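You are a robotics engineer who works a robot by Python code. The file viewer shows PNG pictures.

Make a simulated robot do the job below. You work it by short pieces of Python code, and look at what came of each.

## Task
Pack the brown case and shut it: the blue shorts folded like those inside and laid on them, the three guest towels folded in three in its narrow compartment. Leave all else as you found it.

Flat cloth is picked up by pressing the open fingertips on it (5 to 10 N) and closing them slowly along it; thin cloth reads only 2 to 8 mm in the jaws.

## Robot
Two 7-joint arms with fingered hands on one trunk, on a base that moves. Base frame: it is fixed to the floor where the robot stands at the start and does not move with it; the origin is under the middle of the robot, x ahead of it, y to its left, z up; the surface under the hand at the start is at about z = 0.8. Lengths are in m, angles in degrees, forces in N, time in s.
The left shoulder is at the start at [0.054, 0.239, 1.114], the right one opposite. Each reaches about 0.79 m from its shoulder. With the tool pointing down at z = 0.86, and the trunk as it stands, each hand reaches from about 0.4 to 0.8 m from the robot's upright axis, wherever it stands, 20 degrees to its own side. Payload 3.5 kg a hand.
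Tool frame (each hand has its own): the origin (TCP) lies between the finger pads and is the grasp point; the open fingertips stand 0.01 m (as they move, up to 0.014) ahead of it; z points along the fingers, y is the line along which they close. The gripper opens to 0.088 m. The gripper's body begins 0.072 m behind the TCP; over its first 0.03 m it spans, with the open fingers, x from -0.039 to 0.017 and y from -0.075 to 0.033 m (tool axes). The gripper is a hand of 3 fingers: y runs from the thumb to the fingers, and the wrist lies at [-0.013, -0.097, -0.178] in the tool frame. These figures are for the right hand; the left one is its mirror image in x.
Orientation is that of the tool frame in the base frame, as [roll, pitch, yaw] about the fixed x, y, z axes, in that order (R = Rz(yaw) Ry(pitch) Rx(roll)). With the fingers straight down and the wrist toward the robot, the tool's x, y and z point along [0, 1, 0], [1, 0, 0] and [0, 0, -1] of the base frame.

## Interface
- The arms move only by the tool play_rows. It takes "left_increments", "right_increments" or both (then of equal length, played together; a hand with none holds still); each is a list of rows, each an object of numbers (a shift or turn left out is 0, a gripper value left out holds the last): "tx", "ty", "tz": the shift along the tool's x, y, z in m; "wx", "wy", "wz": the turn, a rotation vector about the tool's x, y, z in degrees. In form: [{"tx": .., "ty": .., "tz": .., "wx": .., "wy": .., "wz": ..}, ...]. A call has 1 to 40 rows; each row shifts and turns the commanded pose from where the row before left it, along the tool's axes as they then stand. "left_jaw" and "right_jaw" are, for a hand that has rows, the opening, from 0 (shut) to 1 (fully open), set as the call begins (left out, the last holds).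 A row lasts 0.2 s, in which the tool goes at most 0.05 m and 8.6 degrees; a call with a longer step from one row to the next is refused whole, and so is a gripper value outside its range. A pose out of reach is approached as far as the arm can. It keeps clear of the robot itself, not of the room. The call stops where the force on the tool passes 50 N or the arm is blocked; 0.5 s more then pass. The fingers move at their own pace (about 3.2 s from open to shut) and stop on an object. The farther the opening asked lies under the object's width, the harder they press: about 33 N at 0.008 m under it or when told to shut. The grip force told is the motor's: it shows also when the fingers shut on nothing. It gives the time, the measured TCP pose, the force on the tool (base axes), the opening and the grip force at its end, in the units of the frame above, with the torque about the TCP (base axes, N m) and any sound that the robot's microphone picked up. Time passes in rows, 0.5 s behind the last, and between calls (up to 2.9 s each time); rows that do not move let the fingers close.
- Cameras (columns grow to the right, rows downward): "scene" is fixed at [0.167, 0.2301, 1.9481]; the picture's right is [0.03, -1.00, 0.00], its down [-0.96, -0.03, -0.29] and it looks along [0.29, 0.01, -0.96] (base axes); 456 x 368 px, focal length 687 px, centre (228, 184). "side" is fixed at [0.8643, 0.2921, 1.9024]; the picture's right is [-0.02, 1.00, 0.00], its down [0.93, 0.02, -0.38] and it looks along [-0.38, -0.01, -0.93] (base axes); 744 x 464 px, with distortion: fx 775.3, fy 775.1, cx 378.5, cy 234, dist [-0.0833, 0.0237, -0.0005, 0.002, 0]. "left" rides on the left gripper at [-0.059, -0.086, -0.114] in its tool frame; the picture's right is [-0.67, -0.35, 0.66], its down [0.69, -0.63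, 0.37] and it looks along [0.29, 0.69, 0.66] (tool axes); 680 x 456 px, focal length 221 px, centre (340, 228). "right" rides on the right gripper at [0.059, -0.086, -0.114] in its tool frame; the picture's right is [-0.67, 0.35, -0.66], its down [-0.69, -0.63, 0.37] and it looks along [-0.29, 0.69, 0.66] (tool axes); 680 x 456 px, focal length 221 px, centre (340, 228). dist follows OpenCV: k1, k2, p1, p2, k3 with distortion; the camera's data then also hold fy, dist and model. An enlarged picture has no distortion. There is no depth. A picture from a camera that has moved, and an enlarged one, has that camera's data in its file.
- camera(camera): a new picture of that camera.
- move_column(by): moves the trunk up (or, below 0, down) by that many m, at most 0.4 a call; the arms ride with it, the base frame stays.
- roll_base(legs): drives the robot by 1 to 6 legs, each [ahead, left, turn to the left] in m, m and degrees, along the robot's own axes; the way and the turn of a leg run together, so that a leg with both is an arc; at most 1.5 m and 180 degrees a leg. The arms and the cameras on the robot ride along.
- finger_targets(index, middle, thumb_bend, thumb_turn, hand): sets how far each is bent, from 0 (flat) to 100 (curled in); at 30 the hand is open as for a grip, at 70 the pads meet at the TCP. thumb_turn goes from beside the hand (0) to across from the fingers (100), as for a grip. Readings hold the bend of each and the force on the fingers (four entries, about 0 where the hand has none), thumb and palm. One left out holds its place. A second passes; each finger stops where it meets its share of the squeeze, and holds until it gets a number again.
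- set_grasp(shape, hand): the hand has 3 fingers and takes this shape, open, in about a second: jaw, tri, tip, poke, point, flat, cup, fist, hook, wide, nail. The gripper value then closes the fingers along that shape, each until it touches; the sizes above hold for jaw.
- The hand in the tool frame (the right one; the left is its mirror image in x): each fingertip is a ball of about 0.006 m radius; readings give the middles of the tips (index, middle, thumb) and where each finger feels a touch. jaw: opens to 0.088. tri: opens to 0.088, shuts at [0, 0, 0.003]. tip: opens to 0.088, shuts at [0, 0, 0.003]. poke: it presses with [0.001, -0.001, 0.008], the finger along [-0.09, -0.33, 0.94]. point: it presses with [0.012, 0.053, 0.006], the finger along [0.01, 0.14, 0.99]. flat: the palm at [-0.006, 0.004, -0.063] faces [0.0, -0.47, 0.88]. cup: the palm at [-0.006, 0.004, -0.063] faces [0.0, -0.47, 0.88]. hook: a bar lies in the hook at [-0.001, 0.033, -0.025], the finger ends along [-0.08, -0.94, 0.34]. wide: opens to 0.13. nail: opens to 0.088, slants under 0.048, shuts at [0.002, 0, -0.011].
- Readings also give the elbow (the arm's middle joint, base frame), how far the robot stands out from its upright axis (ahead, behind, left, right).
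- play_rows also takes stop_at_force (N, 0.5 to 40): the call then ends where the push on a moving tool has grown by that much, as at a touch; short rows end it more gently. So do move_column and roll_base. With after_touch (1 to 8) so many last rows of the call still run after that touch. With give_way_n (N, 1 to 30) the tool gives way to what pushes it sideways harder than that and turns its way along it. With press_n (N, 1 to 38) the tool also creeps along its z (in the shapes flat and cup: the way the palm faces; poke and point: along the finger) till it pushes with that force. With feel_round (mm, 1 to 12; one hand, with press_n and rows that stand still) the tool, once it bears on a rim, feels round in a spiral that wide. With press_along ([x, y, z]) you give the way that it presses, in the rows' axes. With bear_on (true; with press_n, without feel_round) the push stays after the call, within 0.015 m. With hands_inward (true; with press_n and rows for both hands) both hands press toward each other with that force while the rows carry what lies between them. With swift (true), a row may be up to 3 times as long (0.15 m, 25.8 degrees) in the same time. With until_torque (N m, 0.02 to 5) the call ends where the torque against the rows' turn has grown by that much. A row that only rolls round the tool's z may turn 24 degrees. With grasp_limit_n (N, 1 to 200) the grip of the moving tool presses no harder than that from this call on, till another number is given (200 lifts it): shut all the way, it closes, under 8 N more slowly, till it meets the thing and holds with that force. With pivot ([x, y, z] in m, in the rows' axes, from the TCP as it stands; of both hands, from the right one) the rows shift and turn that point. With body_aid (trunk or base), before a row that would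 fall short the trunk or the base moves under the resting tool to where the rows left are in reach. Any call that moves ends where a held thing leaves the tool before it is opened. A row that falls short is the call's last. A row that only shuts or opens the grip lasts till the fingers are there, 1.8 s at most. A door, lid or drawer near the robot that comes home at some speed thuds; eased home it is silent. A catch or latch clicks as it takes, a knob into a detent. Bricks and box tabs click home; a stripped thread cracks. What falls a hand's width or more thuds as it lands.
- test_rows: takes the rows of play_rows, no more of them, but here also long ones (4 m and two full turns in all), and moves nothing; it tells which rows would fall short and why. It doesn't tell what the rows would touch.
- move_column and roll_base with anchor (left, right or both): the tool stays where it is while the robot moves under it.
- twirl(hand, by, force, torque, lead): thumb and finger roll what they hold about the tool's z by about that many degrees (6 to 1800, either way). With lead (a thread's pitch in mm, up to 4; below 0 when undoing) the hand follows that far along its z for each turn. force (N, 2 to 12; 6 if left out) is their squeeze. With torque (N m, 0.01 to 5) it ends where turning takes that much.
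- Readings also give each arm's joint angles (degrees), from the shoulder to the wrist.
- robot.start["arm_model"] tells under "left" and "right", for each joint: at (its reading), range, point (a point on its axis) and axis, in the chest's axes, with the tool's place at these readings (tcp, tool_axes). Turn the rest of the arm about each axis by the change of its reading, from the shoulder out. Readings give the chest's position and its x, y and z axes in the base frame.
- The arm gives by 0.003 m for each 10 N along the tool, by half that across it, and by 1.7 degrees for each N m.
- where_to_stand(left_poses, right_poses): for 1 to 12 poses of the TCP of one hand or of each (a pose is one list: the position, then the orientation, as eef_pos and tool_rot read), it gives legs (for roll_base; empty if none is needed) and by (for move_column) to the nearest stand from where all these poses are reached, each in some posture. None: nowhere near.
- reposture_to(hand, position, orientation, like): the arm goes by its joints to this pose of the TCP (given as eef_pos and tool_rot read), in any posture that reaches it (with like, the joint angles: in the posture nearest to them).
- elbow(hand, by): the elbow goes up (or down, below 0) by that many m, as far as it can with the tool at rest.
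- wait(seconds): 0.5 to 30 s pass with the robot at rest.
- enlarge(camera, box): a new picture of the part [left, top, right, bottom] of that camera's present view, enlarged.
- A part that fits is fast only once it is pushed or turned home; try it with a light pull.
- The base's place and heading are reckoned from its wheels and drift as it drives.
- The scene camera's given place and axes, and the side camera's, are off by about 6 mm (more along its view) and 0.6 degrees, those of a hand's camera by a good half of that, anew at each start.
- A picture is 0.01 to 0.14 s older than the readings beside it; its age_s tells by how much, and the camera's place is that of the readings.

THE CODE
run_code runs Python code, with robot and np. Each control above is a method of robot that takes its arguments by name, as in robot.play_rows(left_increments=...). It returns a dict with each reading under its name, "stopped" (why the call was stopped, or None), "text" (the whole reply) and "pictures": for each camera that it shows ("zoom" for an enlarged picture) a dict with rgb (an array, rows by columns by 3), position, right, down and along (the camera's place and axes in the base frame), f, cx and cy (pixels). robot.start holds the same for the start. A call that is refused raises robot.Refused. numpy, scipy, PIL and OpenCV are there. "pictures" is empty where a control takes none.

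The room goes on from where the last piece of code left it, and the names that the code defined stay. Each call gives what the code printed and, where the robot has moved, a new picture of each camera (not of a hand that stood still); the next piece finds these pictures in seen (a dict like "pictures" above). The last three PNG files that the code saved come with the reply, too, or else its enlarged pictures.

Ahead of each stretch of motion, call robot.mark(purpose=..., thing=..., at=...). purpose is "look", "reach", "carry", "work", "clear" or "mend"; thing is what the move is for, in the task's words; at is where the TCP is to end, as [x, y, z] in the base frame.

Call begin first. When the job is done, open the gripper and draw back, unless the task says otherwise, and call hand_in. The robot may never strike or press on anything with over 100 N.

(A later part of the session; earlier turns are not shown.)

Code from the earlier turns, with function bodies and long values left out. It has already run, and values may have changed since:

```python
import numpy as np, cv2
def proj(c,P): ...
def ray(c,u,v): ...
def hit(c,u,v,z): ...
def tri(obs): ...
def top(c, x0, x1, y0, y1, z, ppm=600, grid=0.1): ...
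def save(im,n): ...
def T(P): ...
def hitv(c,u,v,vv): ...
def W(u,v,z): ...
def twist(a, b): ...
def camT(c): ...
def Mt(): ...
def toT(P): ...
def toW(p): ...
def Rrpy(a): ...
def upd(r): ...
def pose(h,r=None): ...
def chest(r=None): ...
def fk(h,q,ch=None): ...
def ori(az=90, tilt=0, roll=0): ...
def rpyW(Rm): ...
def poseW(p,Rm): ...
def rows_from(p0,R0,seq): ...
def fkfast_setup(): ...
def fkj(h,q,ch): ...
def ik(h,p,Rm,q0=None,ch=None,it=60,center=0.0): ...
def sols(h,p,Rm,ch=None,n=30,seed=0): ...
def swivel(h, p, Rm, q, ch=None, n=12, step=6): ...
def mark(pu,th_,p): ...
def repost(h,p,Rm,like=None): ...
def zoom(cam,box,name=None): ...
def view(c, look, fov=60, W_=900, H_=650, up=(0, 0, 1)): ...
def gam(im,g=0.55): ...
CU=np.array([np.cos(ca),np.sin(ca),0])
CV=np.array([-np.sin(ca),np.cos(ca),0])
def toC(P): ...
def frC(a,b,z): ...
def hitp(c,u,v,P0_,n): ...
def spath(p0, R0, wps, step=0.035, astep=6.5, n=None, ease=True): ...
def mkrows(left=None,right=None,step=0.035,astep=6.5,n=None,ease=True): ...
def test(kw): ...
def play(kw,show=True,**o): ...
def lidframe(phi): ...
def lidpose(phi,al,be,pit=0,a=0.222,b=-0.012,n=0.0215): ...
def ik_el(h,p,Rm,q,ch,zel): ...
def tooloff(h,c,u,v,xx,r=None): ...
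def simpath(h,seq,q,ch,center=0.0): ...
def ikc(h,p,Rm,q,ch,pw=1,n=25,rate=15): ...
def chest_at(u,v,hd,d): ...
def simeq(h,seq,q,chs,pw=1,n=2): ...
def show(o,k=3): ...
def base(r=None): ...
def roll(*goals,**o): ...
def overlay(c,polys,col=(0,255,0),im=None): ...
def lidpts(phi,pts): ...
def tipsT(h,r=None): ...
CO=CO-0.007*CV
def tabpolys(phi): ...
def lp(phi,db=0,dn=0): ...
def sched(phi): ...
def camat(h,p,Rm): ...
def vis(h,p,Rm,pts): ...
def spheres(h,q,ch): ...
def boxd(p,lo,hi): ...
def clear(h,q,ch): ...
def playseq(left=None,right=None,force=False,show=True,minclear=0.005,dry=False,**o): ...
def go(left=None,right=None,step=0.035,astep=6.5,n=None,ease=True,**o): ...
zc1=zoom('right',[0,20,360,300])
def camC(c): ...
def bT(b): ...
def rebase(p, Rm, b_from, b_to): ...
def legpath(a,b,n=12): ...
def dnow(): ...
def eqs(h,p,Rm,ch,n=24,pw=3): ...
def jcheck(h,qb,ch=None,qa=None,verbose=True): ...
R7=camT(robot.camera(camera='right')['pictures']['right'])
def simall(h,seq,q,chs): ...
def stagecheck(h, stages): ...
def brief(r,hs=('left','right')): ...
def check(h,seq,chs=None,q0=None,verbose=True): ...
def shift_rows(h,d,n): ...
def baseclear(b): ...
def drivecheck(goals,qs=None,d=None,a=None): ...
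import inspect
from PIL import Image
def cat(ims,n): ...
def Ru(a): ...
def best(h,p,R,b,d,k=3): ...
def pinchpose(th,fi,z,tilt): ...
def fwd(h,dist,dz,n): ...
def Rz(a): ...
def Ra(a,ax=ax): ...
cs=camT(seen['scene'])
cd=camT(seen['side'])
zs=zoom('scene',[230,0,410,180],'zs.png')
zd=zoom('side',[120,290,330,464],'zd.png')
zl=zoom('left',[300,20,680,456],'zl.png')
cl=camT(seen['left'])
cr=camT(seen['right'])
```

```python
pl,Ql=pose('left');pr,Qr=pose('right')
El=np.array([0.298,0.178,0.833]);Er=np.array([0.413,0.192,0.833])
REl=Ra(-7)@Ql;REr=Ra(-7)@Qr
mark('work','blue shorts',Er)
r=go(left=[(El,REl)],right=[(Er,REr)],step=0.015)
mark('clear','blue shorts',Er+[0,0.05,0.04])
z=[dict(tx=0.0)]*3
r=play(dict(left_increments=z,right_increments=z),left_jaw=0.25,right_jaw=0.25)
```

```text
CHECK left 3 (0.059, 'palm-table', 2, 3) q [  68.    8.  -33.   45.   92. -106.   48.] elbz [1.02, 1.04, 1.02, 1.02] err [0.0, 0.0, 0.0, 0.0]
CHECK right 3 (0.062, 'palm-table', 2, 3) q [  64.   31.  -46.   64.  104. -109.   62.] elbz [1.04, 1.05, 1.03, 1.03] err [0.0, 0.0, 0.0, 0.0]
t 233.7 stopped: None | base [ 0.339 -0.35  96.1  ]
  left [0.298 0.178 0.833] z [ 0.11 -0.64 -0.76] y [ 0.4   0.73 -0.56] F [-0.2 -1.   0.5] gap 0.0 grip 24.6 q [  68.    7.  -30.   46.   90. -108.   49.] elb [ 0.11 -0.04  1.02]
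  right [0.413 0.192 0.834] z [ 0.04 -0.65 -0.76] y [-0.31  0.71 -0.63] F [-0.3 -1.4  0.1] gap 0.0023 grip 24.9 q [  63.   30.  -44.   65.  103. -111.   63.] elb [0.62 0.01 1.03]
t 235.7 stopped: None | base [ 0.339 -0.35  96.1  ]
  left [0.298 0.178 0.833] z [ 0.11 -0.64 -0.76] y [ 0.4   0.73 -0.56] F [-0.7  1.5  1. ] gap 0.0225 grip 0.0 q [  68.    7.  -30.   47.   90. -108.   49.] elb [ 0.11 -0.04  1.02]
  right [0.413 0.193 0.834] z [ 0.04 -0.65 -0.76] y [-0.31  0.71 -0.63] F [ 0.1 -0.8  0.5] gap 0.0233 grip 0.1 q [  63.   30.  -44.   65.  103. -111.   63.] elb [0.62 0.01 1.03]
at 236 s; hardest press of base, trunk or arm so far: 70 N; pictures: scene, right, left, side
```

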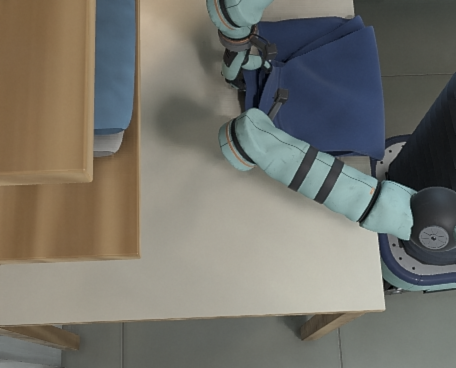

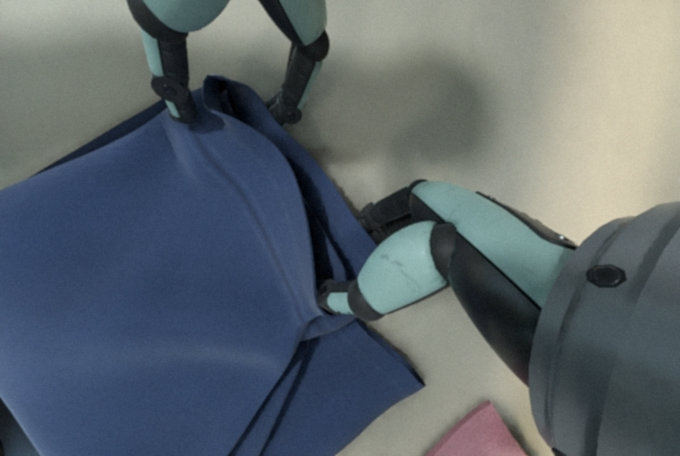

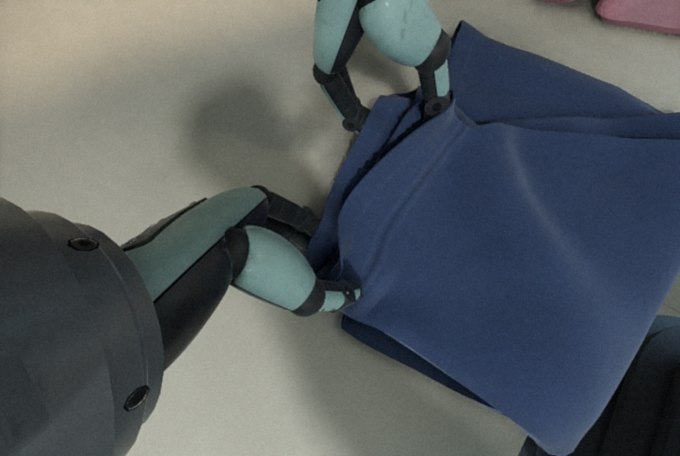

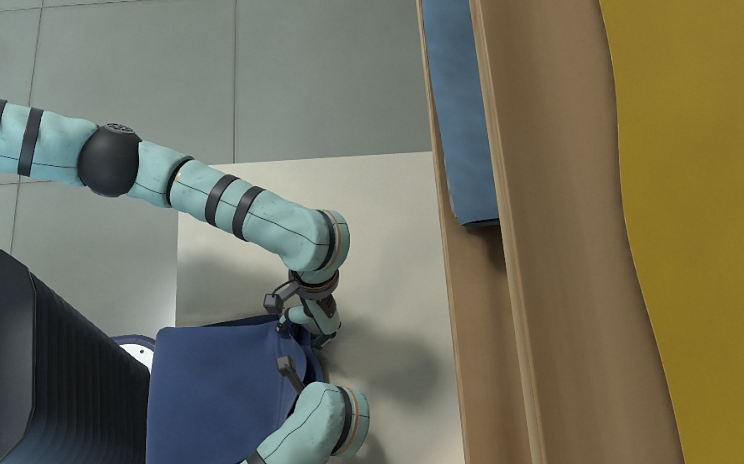

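```python
pl,Ql=pose('left');pr,Qr=pose('right')
mark('clear','blue shorts',(0.45,0.19,0.93))
r=go(left=[(pl+[0,0.024,0.014],Ra(6)@Ql),(pl+[-0.01,0.035,0.05],Ra(16)@Ql),(pl+[-0.03,0.0,0.10],Ra(40)@Ql)],
     right=[(pr+[0,0.024,0.014],Ra(6)@Qr),(pr+[0.012,0.035,0.05],Ra(16)@Qr),(pr+[0.05,0.0,0.10],Ra(40)@Qr)],step=0.025)
cs=camT(seen['scene']) 
```

```text
CHECK left 8 (0.067, 'palm-table', 0, 0) q [ 59.  27. -40. 101.  69. -99.  65.] elbz [1.05, 1.08, 0.98, 1.01] err [0.0, 0.0, 0.0, 0.0]
CHECK right 8 (0.071, 'palm-table', 0, 3) q [ 52.  55. -39. 113.  75. -91.  71.] elbz [1.07, 1.1, 1.03, 1.05] err [0.0, 0.0, 0.0, 0.0]
t 238.1 stopped: None | base [ 0.339 -0.35  96.1  ]
  left [0.267 0.178 0.933] z [ 0.04 -0.01 -1.  ] y [0.38 0.92 0.01] F [-0.4  1.2 -0.8] gap 0.0225 grip 0.0 q [  55.   22.  -34.  101.   67. -104.   62.] elb [ 0.01 -0.07  0.98]
  right [0.464 0.193 0.933] z [-0.03 -0.01 -1.  ] y [-0.34  0.94 -0.  ] F [-0.3  0.   0.5] gap 0.0233 grip 0.1 q [ 48.  51. -32. 113.  75. -96.  69.] elb [ 0.74 -0.05  1.03]
at 238 s; hardest press of base, trunk or arm so far: 70 N; pictures: scene, right, left, side
```

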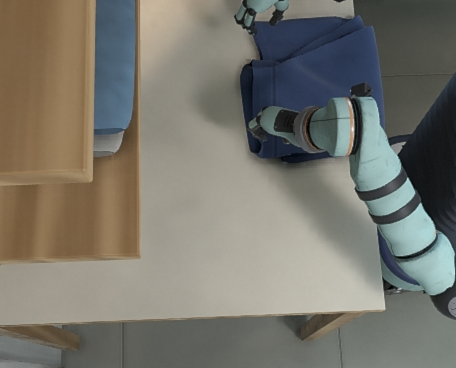

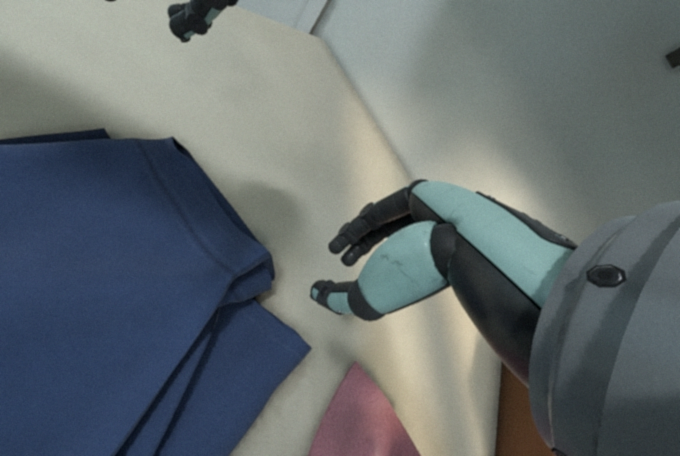

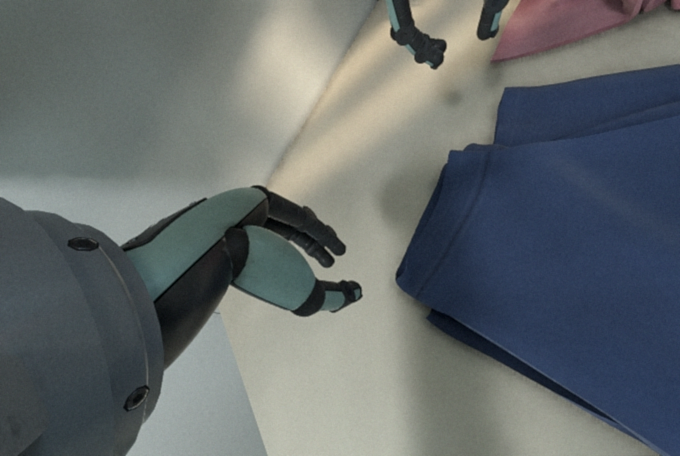

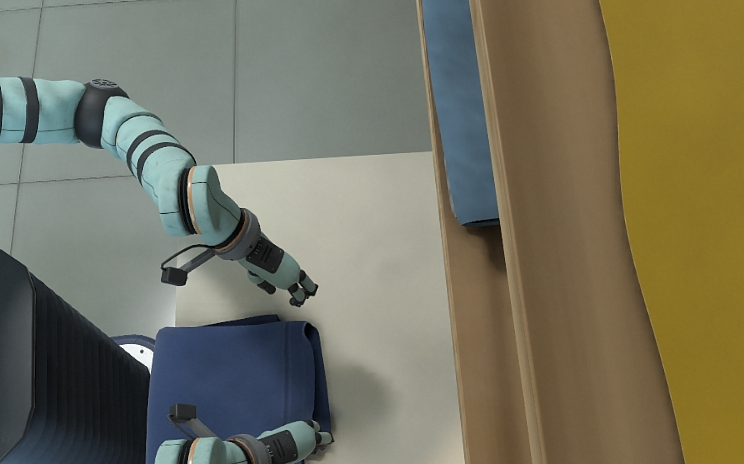

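```python
cs=camT(seen['scene']);cd=camT(seen['side']);cl=camT(seen['left']);cr=camT(seen['right'])
cat([top(c,0.2,0.62,-0.12,0.3,0.815,ppm=1000,grid=0.05) for c in (cs,cd,cl,cr)],'t.png')
import os,glob
print(sorted(glob.glob('*.png'),key=os.path.getmtime)[-60:])
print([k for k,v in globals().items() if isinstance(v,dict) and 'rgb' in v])
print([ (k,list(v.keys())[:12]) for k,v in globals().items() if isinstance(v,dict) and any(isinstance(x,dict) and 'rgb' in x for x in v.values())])
print(CO,CU,CV)
```

```text
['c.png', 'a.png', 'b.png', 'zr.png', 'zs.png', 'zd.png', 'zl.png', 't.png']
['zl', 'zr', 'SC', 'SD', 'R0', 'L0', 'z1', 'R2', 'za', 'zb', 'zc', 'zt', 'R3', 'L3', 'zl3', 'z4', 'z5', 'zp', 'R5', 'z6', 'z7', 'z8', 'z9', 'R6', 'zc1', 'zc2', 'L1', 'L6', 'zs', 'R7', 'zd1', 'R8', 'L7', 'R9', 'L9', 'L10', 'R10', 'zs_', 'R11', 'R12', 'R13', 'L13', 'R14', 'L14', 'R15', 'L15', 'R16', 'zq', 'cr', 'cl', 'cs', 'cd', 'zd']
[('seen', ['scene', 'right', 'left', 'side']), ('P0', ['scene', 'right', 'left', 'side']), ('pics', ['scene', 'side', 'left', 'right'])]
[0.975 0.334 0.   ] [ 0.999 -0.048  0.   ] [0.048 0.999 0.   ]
at 238 s; hardest press of base, trunk or arm so far: 70 N; pictures: t.png
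```

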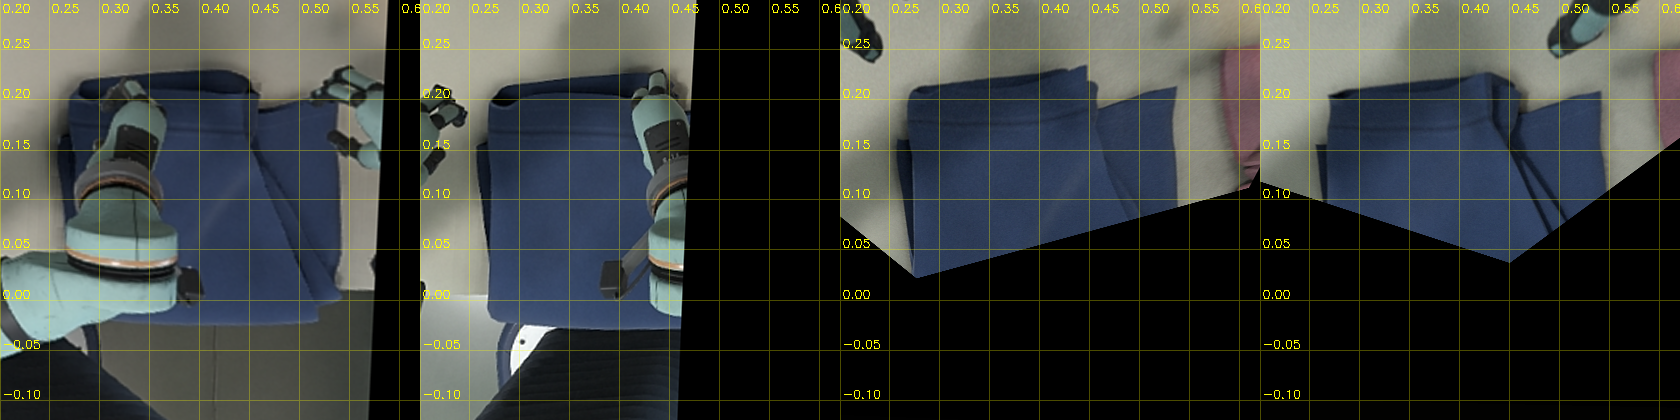

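```python
import cv2
names=['z1','R2','za','zb','zc','zt','R3','L3','zl3','z4','z5','zp','R5','z6','z7','z8','z9','R6','zc1','zc2','L1','L6','R7','R8']
ims=[]
for n in names:
    im=cv2.resize(np.ascontiguousarray(globals()[n]['rgb']).astype(np.uint8),(340,228)).copy()
    cv2.putText(im,n,(5,20),0,0.7,(255,255,0),2);ims.append(im)
g=np.vstack([np.hstack(ims[i*4:i*4+4]) for i in range(6)])
Image.fromarray(g).save('c.png')
```

```text
at 238 s; hardest press of base, trunk or arm so far: 70 N; pictures: c.png
```

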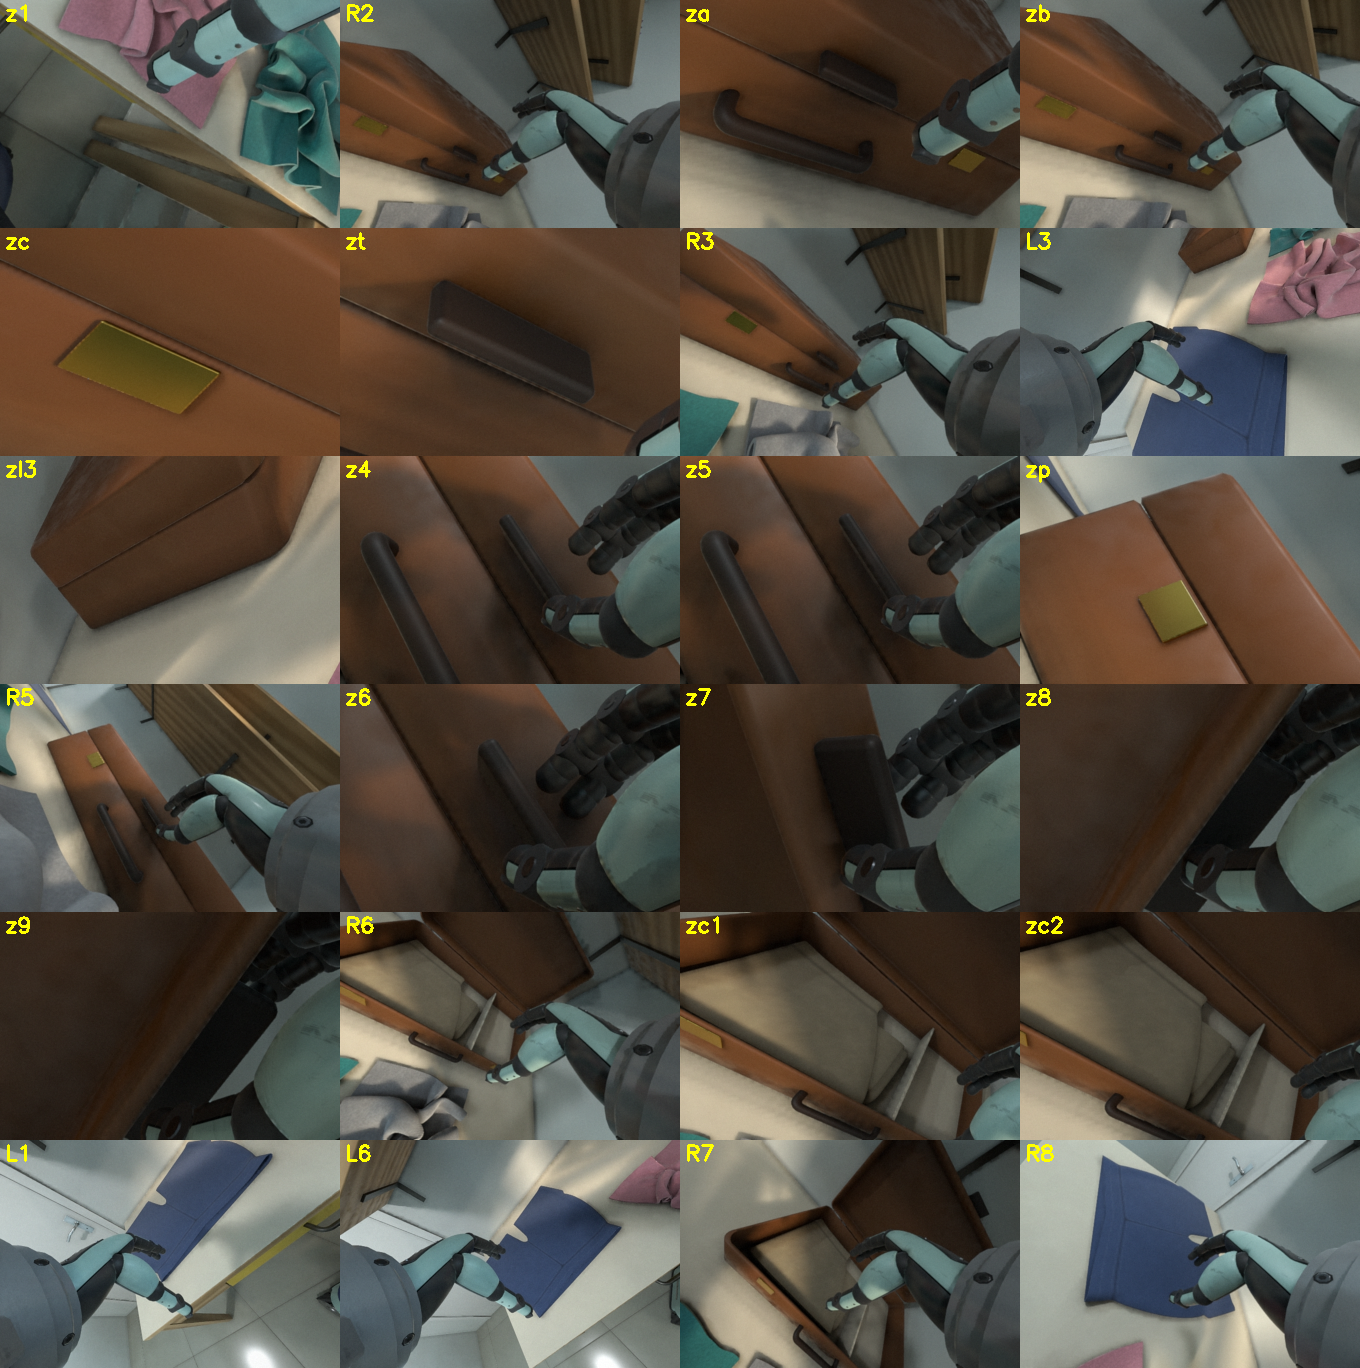

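```python
def G(im,g=0.6): return (255*(np.asarray(im,float)/255)**g).astype(np.uint8)
cat([G(zc1['rgb']),G(R7['rgb'])],'a.png')
cat([G(top(zc1,0.9,1.5,0.25,0.7,0.835,ppm=1200,grid=0.05)),G(top(R7,0.9,1.5,0.25,0.7,0.835,ppm=1200,grid=0.05))],'b.png')
```

```text
at 238 s; hardest press of base, trunk or arm so far: 70 N; pictures: a.png, b.png
```

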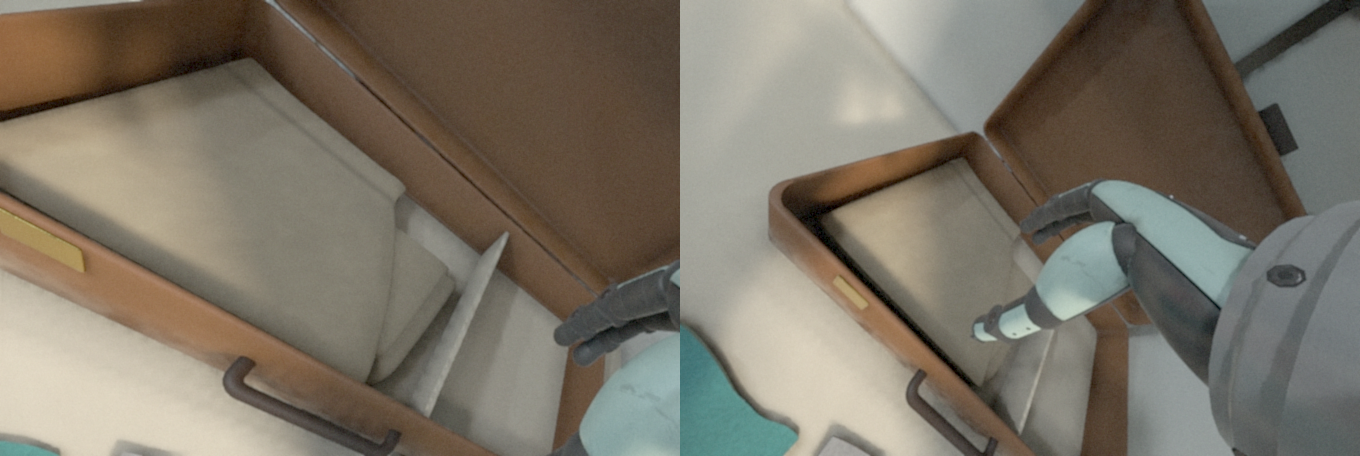

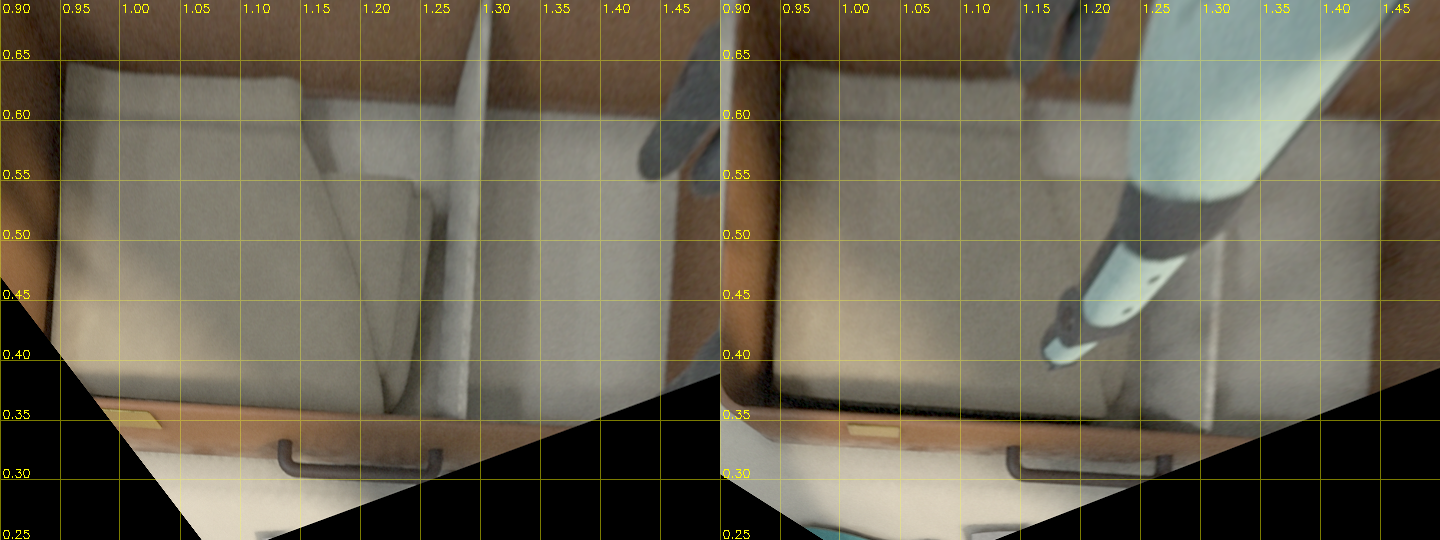

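```python
print(ik('right',np.array([0.46,0.25,0.85]),ori(90,0)))
print(clear('right',np.array([48.,51,-32,113,75,-96,69]),chest()))
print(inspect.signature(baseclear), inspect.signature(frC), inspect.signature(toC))
for b in [(0.775,-0.21,75),(0.775,-0.22,70),(0.79,-0.22,75),(0.775,-0.23,80),(0.76,-0.23,75),(0.757,-0.233,106),(0.775,-0.21,90),(0.8,-0.21,90)]:
    try: print(b,baseclear(b))
    except Exception as e: print(e); break
print(robot.wait.__doc__ if hasattr(robot,'wait') else '')
print(r['stands out'],r['trunk travel left (down, up)'])
```

```text
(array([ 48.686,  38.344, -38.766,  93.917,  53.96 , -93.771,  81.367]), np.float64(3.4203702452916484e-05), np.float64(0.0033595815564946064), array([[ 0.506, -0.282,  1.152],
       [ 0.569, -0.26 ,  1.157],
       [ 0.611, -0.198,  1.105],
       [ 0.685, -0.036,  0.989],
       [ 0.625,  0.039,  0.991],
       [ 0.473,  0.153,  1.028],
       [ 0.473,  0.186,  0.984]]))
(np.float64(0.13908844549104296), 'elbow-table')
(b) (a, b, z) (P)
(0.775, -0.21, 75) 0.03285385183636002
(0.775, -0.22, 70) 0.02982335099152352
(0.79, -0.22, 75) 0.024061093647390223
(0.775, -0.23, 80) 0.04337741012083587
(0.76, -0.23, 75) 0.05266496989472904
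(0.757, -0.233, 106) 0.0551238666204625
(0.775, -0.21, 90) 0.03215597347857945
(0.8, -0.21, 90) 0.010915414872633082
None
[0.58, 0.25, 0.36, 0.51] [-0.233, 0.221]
at 238 s; hardest press of base, trunk or arm so far: 70 N; pictures: none, as the robot has not moved
```

```python
def reachb(h,a,z,R,ch,q0):
    q=q0;bb=None
    for b in np.arange(0.10,0.34,0.01):
        q2,e,ea,pts=ik(h,np.array(frC(a,b,z)),R,q0=q,ch=ch)
        if e>0.002 or ea>0.5 or q2[3]<22: break
        q=q2;bb=b
    return bb,q
q0=np.array([60.,30,-40,60,90,-60,60])
for hd in (65,75,85):
  for d in (-0.06,-0.12,-0.18,-0.23):
    ch=chest_at(0.775,-0.215,hd,d)
    out=[]
    for tilt in (45,60,75):
        bl,ql=reachb('left',0.0,1.07,ori(60,tilt),ch,q0)
        br,qr=reachb('right',0.18,1.07,ori(85,tilt),ch,q0)
        out.append((tilt,None if bl is None else round(bl,2),None if br is None else round(br,2)))
    print(hd,d,out,ql.round(),qr.round())
```

```text
65 -0.06 [(45, np.float64(0.33), np.float64(0.23)), (60, np.float64(0.33), np.float64(0.24)), (75, np.float64(0.33), np.float64(0.23))] [ 93.  31. -51.  34. -69. -27. 149.] [ 92.   2.  26.  31. -63.  16.  45.]
65 -0.12 [(45, np.float64(0.33), np.float64(0.24)), (60, np.float64(0.33), np.float64(0.26)), (75, np.float64(0.33), np.float64(0.26))] [ 99.  42. -50.  53. -34. -28. 115.] [105.   7.  19.  28. -67.   9.  60.]
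65 -0.18 [(45, np.float64(0.33), np.float64(0.24)), (60, np.float64(0.33), np.float64(0.27)), (75, np.float64(0.33), np.float64(0.28))] [110.  49. -51.  61. -10. -32.  96.] [119.  15.  -7.  22. -48.   1.  72.]
65 -0.23 [(45, np.float64(0.33), np.float64(0.23)), (60, np.float64(0.33), np.float64(0.27)), (75, np.float64(0.33), np.float64(0.28))] [120.  52. -50.  62.   6. -34.  82.] [130.  25. -39.  28.  -4.  -9.  66.]
75 -0.06 [(45, np.float64(0.28), np.float64(0.27)), (60, np.float64(0.29), np.float64(0.28)), (75, np.float64(0.29), np.float64(0.27))] [ 99.  16. -55.  25. -72. -28. 154.] [ 88.  11.  27.  34. -69.  16.  53.]
75 -0.12 [(45, np.float64(0.3), np.float64(0.28)), (60, np.float64(0.32), np.float64(0.3)), (75, np.float64(0.32), np.float64(0.3))] [111.  20. -55.  26. -62. -22. 142.] [ 99.  20.   7.  32. -62.   5.  71.]
75 -0.18 [(45, np.float64(0.3), np.float64(0.29)), (60, np.float64(0.33), np.float64(0.31)), (75, np.float64(0.33), np.float64(0.32))] [120.  27. -53.  34. -31. -20. 110.] [114.  31. -22.  29. -28.  -3.  70.]
75 -0.23 [(45, np.float64(0.29), np.float64(0.28)), (60, np.float64(0.33), np.float64(0.31)), (75, np.float64(0.33), np.float64(0.32))] [131.  31. -56.  38.  -7. -22.  91.] [125.  38. -38.  34.   6. -11.  56.]
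85 -0.06 [(45, np.float64(0.23), np.float64(0.31)), (60, np.float64(0.24), np.float64(0.32)), (75, np.float64(0.24), np.float64(0.31))] [103.   2. -55.  22. -71. -29. 153.] [ 85.  22.  32.  34. -73.  17.  57.]
85 -0.12 [(45, np.float64(0.24), np.float64(0.32)), (60, np.float64(0.26), np.float64(0.33)), (75, np.float64(0.26), np.float64(0.33))] [113.  10. -54.  33. -47. -27. 128.] [ 92.  38.  -9.  40. -50.  -1.  83.]
85 -0.18 [(45, np.float64(0.24), np.float64(0.33)), (60, np.float64(0.27), np.float64(0.33)), (75, np.float64(0.28), np.float64(0.33))] [126.  12. -57.  29. -31. -23. 115.] [103.  52. -31.  50.  -6. -14.  69.]
85 -0.23 [(45, np.float64(0.23), np.float64(0.32)), (60, np.float64(0.27), np.float64(0.33)), (75, np.float64(0.28), np.float64(0.33))] [137.  16. -59.  32. -10. -24.  98.] [114.  57. -34.  52.  16. -20.  53.]
at 238 s; hardest press of base, trunk or arm so far: 70 N; pictures: none, as the robot has not moved
```

```python
BU=(0.36,-0.69,88);BC=(0.775,-0.215,77);DL=-0.11
GL=np.array([0.292,-0.008,0.803]);GR=np.array([0.475,-0.008,0.803])
AZ={'left':64,'right':90}
def plan_sh(h):
    G_=GL if h=='left' else GR;az=AZ[h];a=0.012 if h=='left' else 0.195
    pre=G_+[0,-0.05,0]
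    st=[('ride',BU),('colride',DL),('rows',[(pre,ori(az,78))]),('rows',[(G_,ori(az,78))])]
    C=np.array(frC(a,0.02,1.15));RC=ori(az-3,60)
    c0,Rc0=rebase(C,RC,BU,BC)
    st+=[('rows',[(G_+[0.005,-0.005,0.12],ori(az,72)),(c0,Rc0)]),('ride',BC),
         ('rows',[(np.array(frC(a,0.2,1.125)),RC),(np.array(frC(a,0.28,1.07)),RC)]),
         ('rows',[(np.array(frC(a,0.255,1.02)),ori(az-3,56)),(np.array(frC(a,0.16,0.935)),ori(az-3,38)),(np.array(frC(a,0.065,0.872)),ori(az-3,15))])]
    print(h,c0)
    return st
for h in ('left','right'):
    st=plan_sh(h)
    for k in (3,5,6,7,8):
        o=stagecheck(h,st[:k])
```

```text
left [ 0.46  -0.091  1.15 ]
[8, 12, 26] CHECK left 26 (0.089, 'palm-table', 25, 3) q [ 27.   4.  -5. 103. -55.  14.  56.] elbz [0.69, 0.68, 0.68, 0.68] err [0.0, 0.0, 0.0, 0.0]
[8, 12, 26, 28, 42] CHECK left 42 (0.039, 'palm-table', 27, 3) q [  98.   13.  -27.  106.   24. -101.   73.] elbz [0.89, 0.94, 0.92, 0.94] err [0.0, 0.0, 0.0, 0.0]
[8, 12, 26, 28, 42, 50] CHECK left 50 (0.03, 'elbow-table', 49, 2) q [  98.   13.  -27.  106.   25. -101.   73.] elbz [0.89, 0.94, 0.92, 0.94] err [0.0, 0.0, 0.0, 0.0]
[8, 12, 26, 28, 42, 50, 60] CHECK left 60 (0.03, 'elbow-table', 49, 2) q [106.  18. -37.  42.   3. -30.  64.] elbz [0.96, 0.98, 0.98, 0.99] err [0.0, 0.0, 0.0, 0.0]
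[8, 12, 26, 28, 42, 50, 60, 71] CHECK left 71 (-0.052, 'elbow-table', 70, 2) q [  83.   12.  -32.   90.   49. -109.   75.] elbz [0.82, 0.9, 0.84, 0.86] err [0.0, 0.0, 0.0, 0.0]
right [ 0.641 -0.065  1.15 ]
[8, 12, 26] CHECK right 26 (0.103, 'palm-table', 25, 3) q [ 43.  29. -43. 103. -62. -64. 116.] elbz [0.69, 0.7, 0.73, 0.73] err [0.0, 0.0, 0.0, 0.0]
[8, 12, 26, 28, 42] CHECK right 42 (0.053, 'palm-table', 27, 3) q [ 70.  61.   3. 117.  56. -75.  55.] elbz [0.95, 0.92, 0.95, 0.93] err [0.0, 0.0, 0.0, 0.0]
[8, 12, 26, 28, 42, 50] CHECK right 50 (0.039, 'elbow-table', 49, 3) q [ 70.  63.   1. 117.  56. -74.  57.] elbz [0.95, 0.96, 0.95, 0.93] err [0.0, 0.0, 0.0, 0.0]
[8, 12, 26, 28, 42, 50, 60] CHECK right 60 (0.039, 'elbow-table', 49, 3) q [ 96.  39. -24.  47.  38. -22.  22.] elbz [0.96, 0.98, 0.97, 0.97] err [0.0, 0.0, 0.0, 0.0]
[8, 12, 26, 28, 42, 50, 60, 71] CHECK right 71 (-0.015, 'elbow-table', 66, 3) q [ 65.  59. -19. 102.  72. -87.  55.] elbz [0.91, 0.94, 0.9, 0.89] err [0.0, 0.0, 0.0, 0.0]
at 238 s; hardest press of base, trunk or arm so far: 70 N; pictures: none, as the robot has not moved
```

```python
def plan_sh(h,DL,D2):
    G_=GL if h=='left' else GR;az=AZ[h];a=0.012 if h=='left' else 0.195
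    pre=G_+[0,-0.05,0]
    st=[('ride',BU),('colride',DL),('rows',[(pre,ori(az,78))]),('rows',[(G_,ori(az,78))])]
    C=np.array(frC(a,0.05,1.15));RC=ori(az-3,60)
    c0,Rc0=rebase(C,RC,BU,BC)
    st+=[('rows',[(G_+[0.005,-0.005,0.12],ori(az,72)),(c0,Rc0)]),('ride',BC),
         ('rows',[(np.array(frC(a,0.2,1.125)),RC),(np.array(frC(a,0.275,1.07)),RC)]),
         ('rows',[(np.array(frC(a,0.255,1.02)),ori(az-3,56)),(np.array(frC(a,0.18,0.95)),ori(az-3,45))])]
    if D2 is not None: st+=[('col',D2)]
    st+=[('rows',[(np.array(frC(a,0.065,0.872)),ori(az-3,15))])]
    return st
for DL,D2 in [(-0.08,None),(-0.08,-0.02),(-0.06,None)]:
  for h in ('left','right'):
    print(DL,D2,h)
    st=plan_sh(h,DL,D2)
    for k in (7,8,len(st)):
        o=stagecheck(h,st[:k])
```

```text
-0.08 None left
[8, 12, 26, 28, 42, 50, 59] CHECK left 59 (0.039, 'palm-table', 27, 3) q [101.  15. -35.  38.  -7. -25.  69.] elbz [0.99, 1.01, 1.0, 1.01] err [0.0, 0.0, 0.0, 0.0]
[8, 12, 26, 28, 42, 50, 59, 65] CHECK left 65 (0.003, 'elbow-table', 64, 2) q [ 82.  17. -36.  74.  12. -58.  65.] elbz [0.87, 0.91, 0.9, 0.91] err [0.0, 0.0, 0.0, 0.0]
[8, 12, 26, 28, 42, 50, 59, 65, 71] CHECK left 71 (-0.034, 'elbow-table', 70, 2) q [  77.   10.  -33.   86.   43. -101.   70.] elbz [0.85, 0.92, 0.86, 0.88] err [0.0, 0.0, 0.0, 0.0]
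-0.08 None right
[8, 12, 26, 28, 42, 50, 59] CHECK right 59 (0.048, 'elbow-table', 49, 1) q [ 92.  38. -30.  44.  33. -15.  27.] elbz [0.99, 0.99, 1.0, 1.0] err [0.0, 0.0, 0.0, 0.0]
[8, 12, 26, 28, 42, 50, 59, 65] CHECK right 65 (0.001, 'elbow-table', 64, 1) q [ 67.  45. -21.  81.  36. -43.  41.] elbz [0.89, 0.89, 0.91, 0.9] err [0.0, 0.0, 0.0, 0.0]
[8, 12, 26, 28, 42, 50, 59, 65, 71] CHECK right 71 (-0.0, 'elbow-table', 66, 1) q [ 61.  57. -24.  99.  67. -79.  53.] elbz [0.92, 0.93, 0.93, 0.92] err [0.0, 0.0, 0.0, 0.0]
-0.08 -0.02 left
[8, 12, 26, 28, 42, 50, 59] CHECK left 59 (0.039, 'palm-table', 27, 3) q [101.  15. -35.  38.  -7. -25.  69.] elbz [0.99, 1.01, 1.0, 1.01] err [0.0, 0.0, 0.0, 0.0]
[8, 12, 26, 28, 42, 50, 59, 65] CHECK left 65 (0.003, 'elbow-table', 64, 2) q [ 82.  17. -36.  74.  12. -58.  65.] elbz [0.87, 0.91, 0.9, 0.91] err [0.0, 0.0, 0.0, 0.0]
[8, 12, 26, 28, 42, 50, 59, 65, 69, 75] CHECK left 75 (0.003, 'elbow-table', 64, 2) q [ 70.   9. -39.  76.  35. -83.  66.] elbz [0.91, 0.96, 0.92, 0.94] err [0.0, 0.0, 0.0, 0.0]
-0.08 -0.02 right
[8, 12, 26, 28, 42, 50, 59] CHECK right 59 (0.048, 'elbow-table', 49, 1) q [ 92.  38. -30.  44.  33. -15.  27.] elbz [0.99, 0.99, 1.0, 1.0] err [0.0, 0.0, 0.0, 0.0]
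[8, 12, 26, 28, 42, 50, 59, 65] CHECK right 65 (0.001, 'elbow-table', 64, 1) q [ 67.  45. -21.  81.  36. -43.  41.] elbz [0.89, 0.89, 0.91, 0.9] err [0.0, 0.0, 0.0, 0.0]
[8, 12, 26, 28, 42, 50, 59, 65, 69, 75] CHECK right 75 (0.001, 'elbow-table', 64, 1) q [ 54.  50. -29.  88.  58. -66.  46.] elbz [0.95, 0.95, 0.98, 0.96] err [0.0, 0.0, 0.0, 0.0]
-0.06 None left
[8, 12, 26, 28, 42, 50, 59] CHECK left 59 (0.039, 'palm-table', 27, 3) q [100.  11. -33.  31. -18. -19.  75.] elbz [1.02, 1.03, 1.03, 1.03] err [0.0, 0.0, 0.0, 0.0]
[8, 12, 26, 28, 42, 50, 59, 65] CHECK left 65 (0.018, 'elbow-table', 64, 2) q [ 79.  15. -36.  70.   8. -53.  65.] elbz [0.89, 0.93, 0.91, 0.93] err [0.0, 0.0, 0.0, 0.0]
[8, 12, 26, 28, 42, 50, 59, 65, 71] CHECK left 71 (-0.019, 'elbow-table', 70, 2) q [ 74.   9. -33.  83.  39. -95.  68.] elbz [0.87, 0.93, 0.87, 0.9] err [0.0, 0.0, 0.0, 0.0]
-0.06 None right
[8, 12, 26, 28, 42, 50, 59] CHECK right 59 (0.053, 'palm-table', 27, 3) q [ 91.  36. -35.  38.  30.  -8.  30.] elbz [1.01, 1.02, 1.03, 1.02] err [0.0, 0.0, 0.0, 0.0]
[8, 12, 26, 28, 42, 50, 59, 65] CHECK right 65 (0.016, 'elbow-table', 64, 1) q [ 65.  44. -23.  77.  33. -38.  41.] elbz [0.9, 0.91, 0.93, 0.92] err [0.0, 0.0, 0.0, 0.0]
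[8, 12, 26, 28, 42, 50, 59, 65, 71] CHECK right 71 (0.013, 'elbow-table', 66, 1) q [ 59.  56. -27.  96.  64. -73.  51.] elbz [0.93, 0.93, 0.95, 0.94] err [0.0, 0.0, 0.0, 0.0]
at 238 s; hardest press of base, trunk or arm so far: 70 N; pictures: none, as the robot has not moved
```

```python
DL=-0.07
print(drivecheck([BU]))
mark('reach','blue shorts',GR+[0,-0.05,0])
r=roll(BU)
r=upd(robot.move_column(by=float(DL-dnow())));brief(r)
r=go(left=[(GL+[0,-0.055,0.0],ori(64,78))],right=[(GR+[0,-0.055,0.0],ori(90,78))],left_jaw=0.75,right_jaw=0.75,astep=7.5)
```

```text
DRIVE {'left': (0.118, 'elbow-table', array([ 0.34, -0.37, 95.7 ])), 'right': (0.149, 'elbow-table', array([ 0.34, -0.37, 95.7 ]))} column 0.162 legs 0.202
0.118
t 240.9 stopped: None | base [ 0.351 -0.694 88.1  ]
  left [ 0.359 -0.159  0.933] z [ 0.04 -0.02 -1.  ] y [0.51 0.86 0.01] F [1.2 1.  1.2] gap 0.0225 grip 0.1 q [  56.   22.  -34.  101.   67. -104.   62.] elb [ 0.07 -0.37  0.98]
  right [ 0.556 -0.172  0.933] z [-0.03 -0.01 -1.  ] y [-0.2   0.98 -0.01] F [-0.  -0.4  1.1] gap 0.0233 grip 0.1 q [ 48.  51. -32. 113.  75. -96.  69.] elb [ 0.8  -0.45  1.03]
t 242.8 stopped: None | base [ 0.351 -0.693 88.1  ]
  left [ 0.359 -0.16   0.824] z [ 0.04 -0.01 -1.  ] y [0.51 0.86 0.01] F [-0.   1.2 -0.8] gap 0.0225 grip 0.0 q [  69.   35.  -42.  114.   74. -106.   78.] elb [ 0.04 -0.31  0.89]
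  right [ 0.556 -0.172  0.825] z [-0.03 -0.01 -1.  ] y [-0.2   0.98 -0.  ] F [-0.4  0.2  0.3] gap 0.0233 grip 0.0 q [ 60.  67. -40. 126.  79. -91.  81.] elb [ 0.84 -0.41  0.96]
CHECK left 13 (0.094, 'palm-table', 12, 3) q [ 25.  -4.   1.  91. -56.  28.  43.] elbz [0.74, 0.73, 0.73, 0.73] err [0.0, 0.0, 0.0, 0.0]
CHECK right 13 (0.108, 'palm-table', 12, 3) q [ 40.  27. -46.  92. -70. -65. 128.] elbz [0.74, 0.76, 0.79, 0.77] err [0.0, 0.0, 0.0, 0.0]
t 245.9 stopped: None | base [ 0.351 -0.693 88.1  ]
  left [ 0.291 -0.062  0.801] z [ 0.43  0.88 -0.21] y [0.09 0.19 0.98] F [ 1.   1.  -0.8] gap 0.068 grip 0.0 q [ 25.  -3.   0.  92. -54.  26.  42.] elb [ 0.15 -0.52  0.73]
  right [ 0.474 -0.063  0.801] z [-0.    0.98 -0.21] y [-0.    0.21  0.98] F [1.7 0.1 2.4] gap 0.0657 grip 0.0 q [ 44.  30. -52.  92. -64. -71. 131.] elb [ 0.71 -0.44  0.79]
at 246 s; hardest press of base, trunk or arm so far: 70 N; pictures: scene, right, left, side
```

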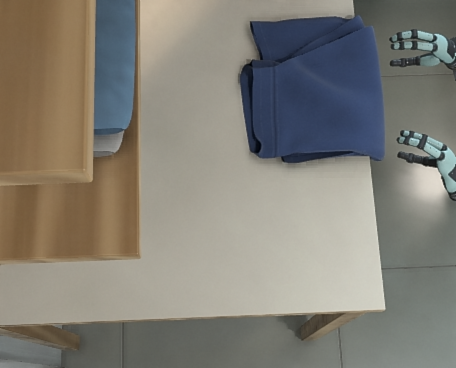

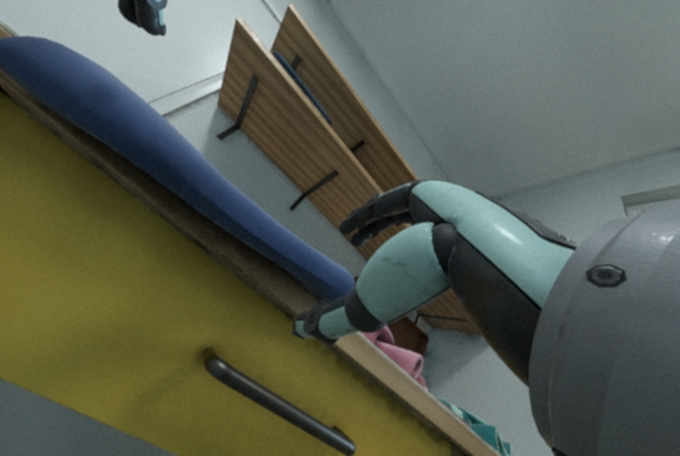

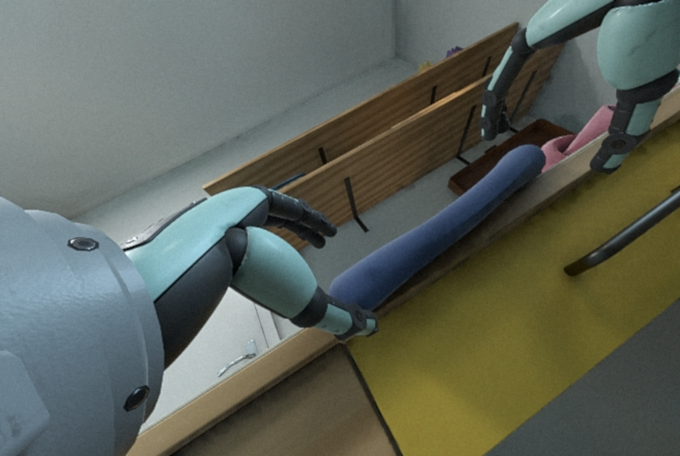

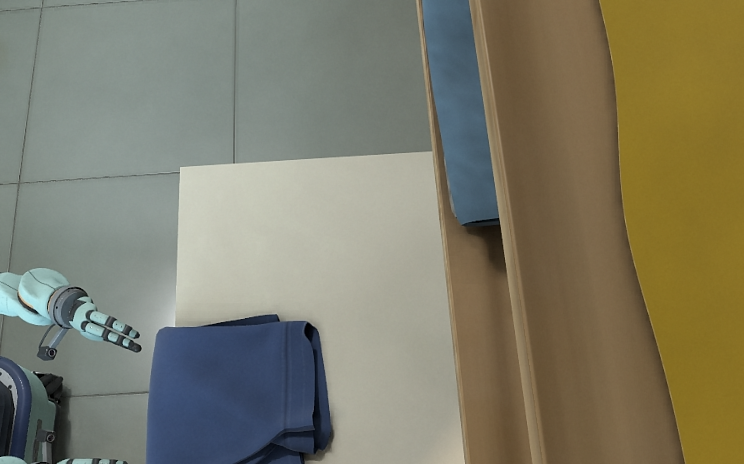

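```python
zs=zoom('scene',[330,0,456,180],'zs.png')
zd=zoom('side',[70,300,200,464],'zd.png')
def dots(c,pts,im=None,col=(255,0,0)):
    im=np.ascontiguousarray(c['rgb'] if im is None else im).astype(np.uint8).copy()
    for p in pts:
        q=np.array(proj(c,np.array(p,float))).ravel()
        cv2.circle(im,(int(round(q[0])),int(round(q[1]))),3,col,1)
    return im
T_=tipsT('left')+tipsT('right');print(T_)
edge=[(u,0,0.801) for u in np.arange(0.2,0.6,0.02)]
cat([dots(zs,edge,dots(zs,T_),(0,255,0)),dots(zd,edge,dots(zd,T_),(0,255,0))],'t.png')
cl=camT(seen['left']);cr=camT(seen['right'])
cat([dots(cl,edge+[(u,0,0.775) for u in np.arange(0.1,0.8,0.02)]),dots(cr,edge+[(u,0,0.775) for u in np.arange(0.1,0.8,0.02)])],'b.png')
```

```text
[array([ 0.302, -0.053,  0.838]), array([ 0.288, -0.047,  0.838]), array([ 0.289, -0.067,  0.762]), array([ 0.469, -0.052,  0.839]), array([ 0.483, -0.052,  0.839]), array([ 0.474, -0.069,  0.762])]
Traceback (most recent call last):
  File "code134", line 11, in <module>
    cat([dots(zs,edge,dots(zs,T_),(0,255,0)),dots(zd,edge,dots(zd,T_),(0,255,0))],'t.png')
                      ~~~~^^^^^^^
  File "code134", line 6, in dots
    q=np.array(proj(c,np.array(p,float))).ravel()
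      ~~~~~~~~^^^^^^^^^^^^^^^^^^^^^^^^^^^
ValueError: setting an array element with a sequence. The requested array has an inhomogeneous shape after 1 dimensions. The detected shape was (2,) + inhomogeneous part.
at 246 s; hardest press of base, trunk or arm so far: 70 N; pictures: zs.png, zd.png
```

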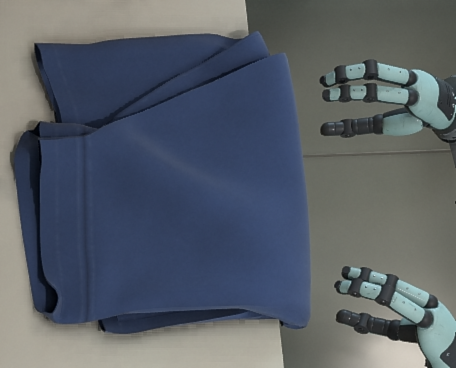

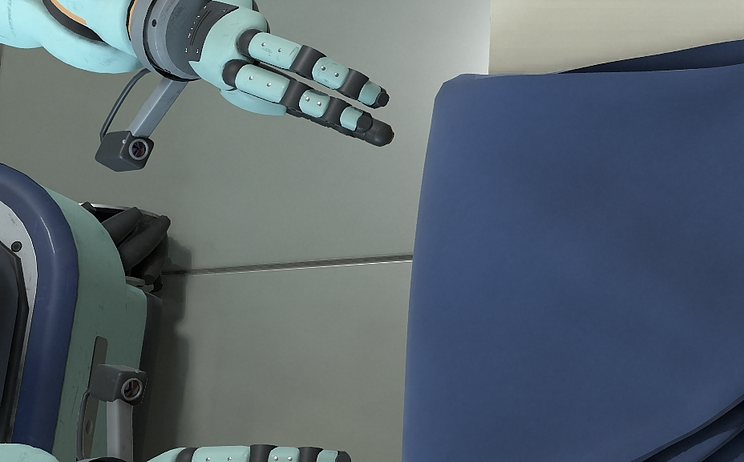

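```python
def px(c,p):
    q=proj(c,np.array([p],float))
    return np.array(q[0]).ravel()[:2]
print(proj(zs,np.array([T_[0]])))
def dots(c,pts,im=None,col=(255,0,0)):
    im=np.ascontiguousarray(c['rgb'] if im is None else im).astype(np.uint8).copy()
    for p in pts:
        q=px(c,p)
        if np.all(np.abs(q)<5000): cv2.circle(im,(int(round(q[0])),int(round(q[1]))),3,col,1)
    return im
cat([dots(zs,edge,dots(zs,T_),(0,255,0)),dots(zd,edge,dots(zd,T_),(0,255,0))],'t.png')
cl=camT(seen['left']) if 'left' in seen else cl;cr=camT(seen['right']) if 'right' in seen else cr
cat([dots(cl,edge+[(u,0,0.775) for u in np.arange(0.1,0.8,0.02)]),dots(cr,edge+[(u,0,0.775) for u in np.arange(0.1,0.8,0.02)])],'b.png')
for nm,c,pts in [('scene',zs,[(324,80,0.839),(326,95,0.839),(326,129,0.762),(346,272,0.838),(340,286,0.838),(341,317,0.762),(279,325,0.801),(247,28,0.801)]),('side',zd,[(380,97,0.838),(364,122,0.838),(381,134,0.762),(489,60,0.801),(340,460,0.839)])]:
    print(nm,[hit(c,*p).round(3) for p in pts])
```

```text
(array([[356.607, 264.476]]), array([1.189]))
scene [array([ 0.476, -0.046,  0.839]), array([ 0.462, -0.046,  0.839]), array([ 0.467, -0.064,  0.762]), array([ 0.296, -0.044,  0.838]), array([ 0.283, -0.037,  0.838]), array([ 0.281, -0.056,  0.762]), array([0.263, 0.009, 0.801]), array([0.554, 0.008, 0.801])]
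side [array([ 0.283, -0.044,  0.838]), array([ 0.296, -0.051,  0.838]), array([ 0.283, -0.066,  0.762]), array([0.256, 0.002, 0.801]), array([ 0.463, -0.052,  0.839])]
at 246 s; hardest press of base, trunk or arm so far: 70 N; pictures: t.png, b.png
```

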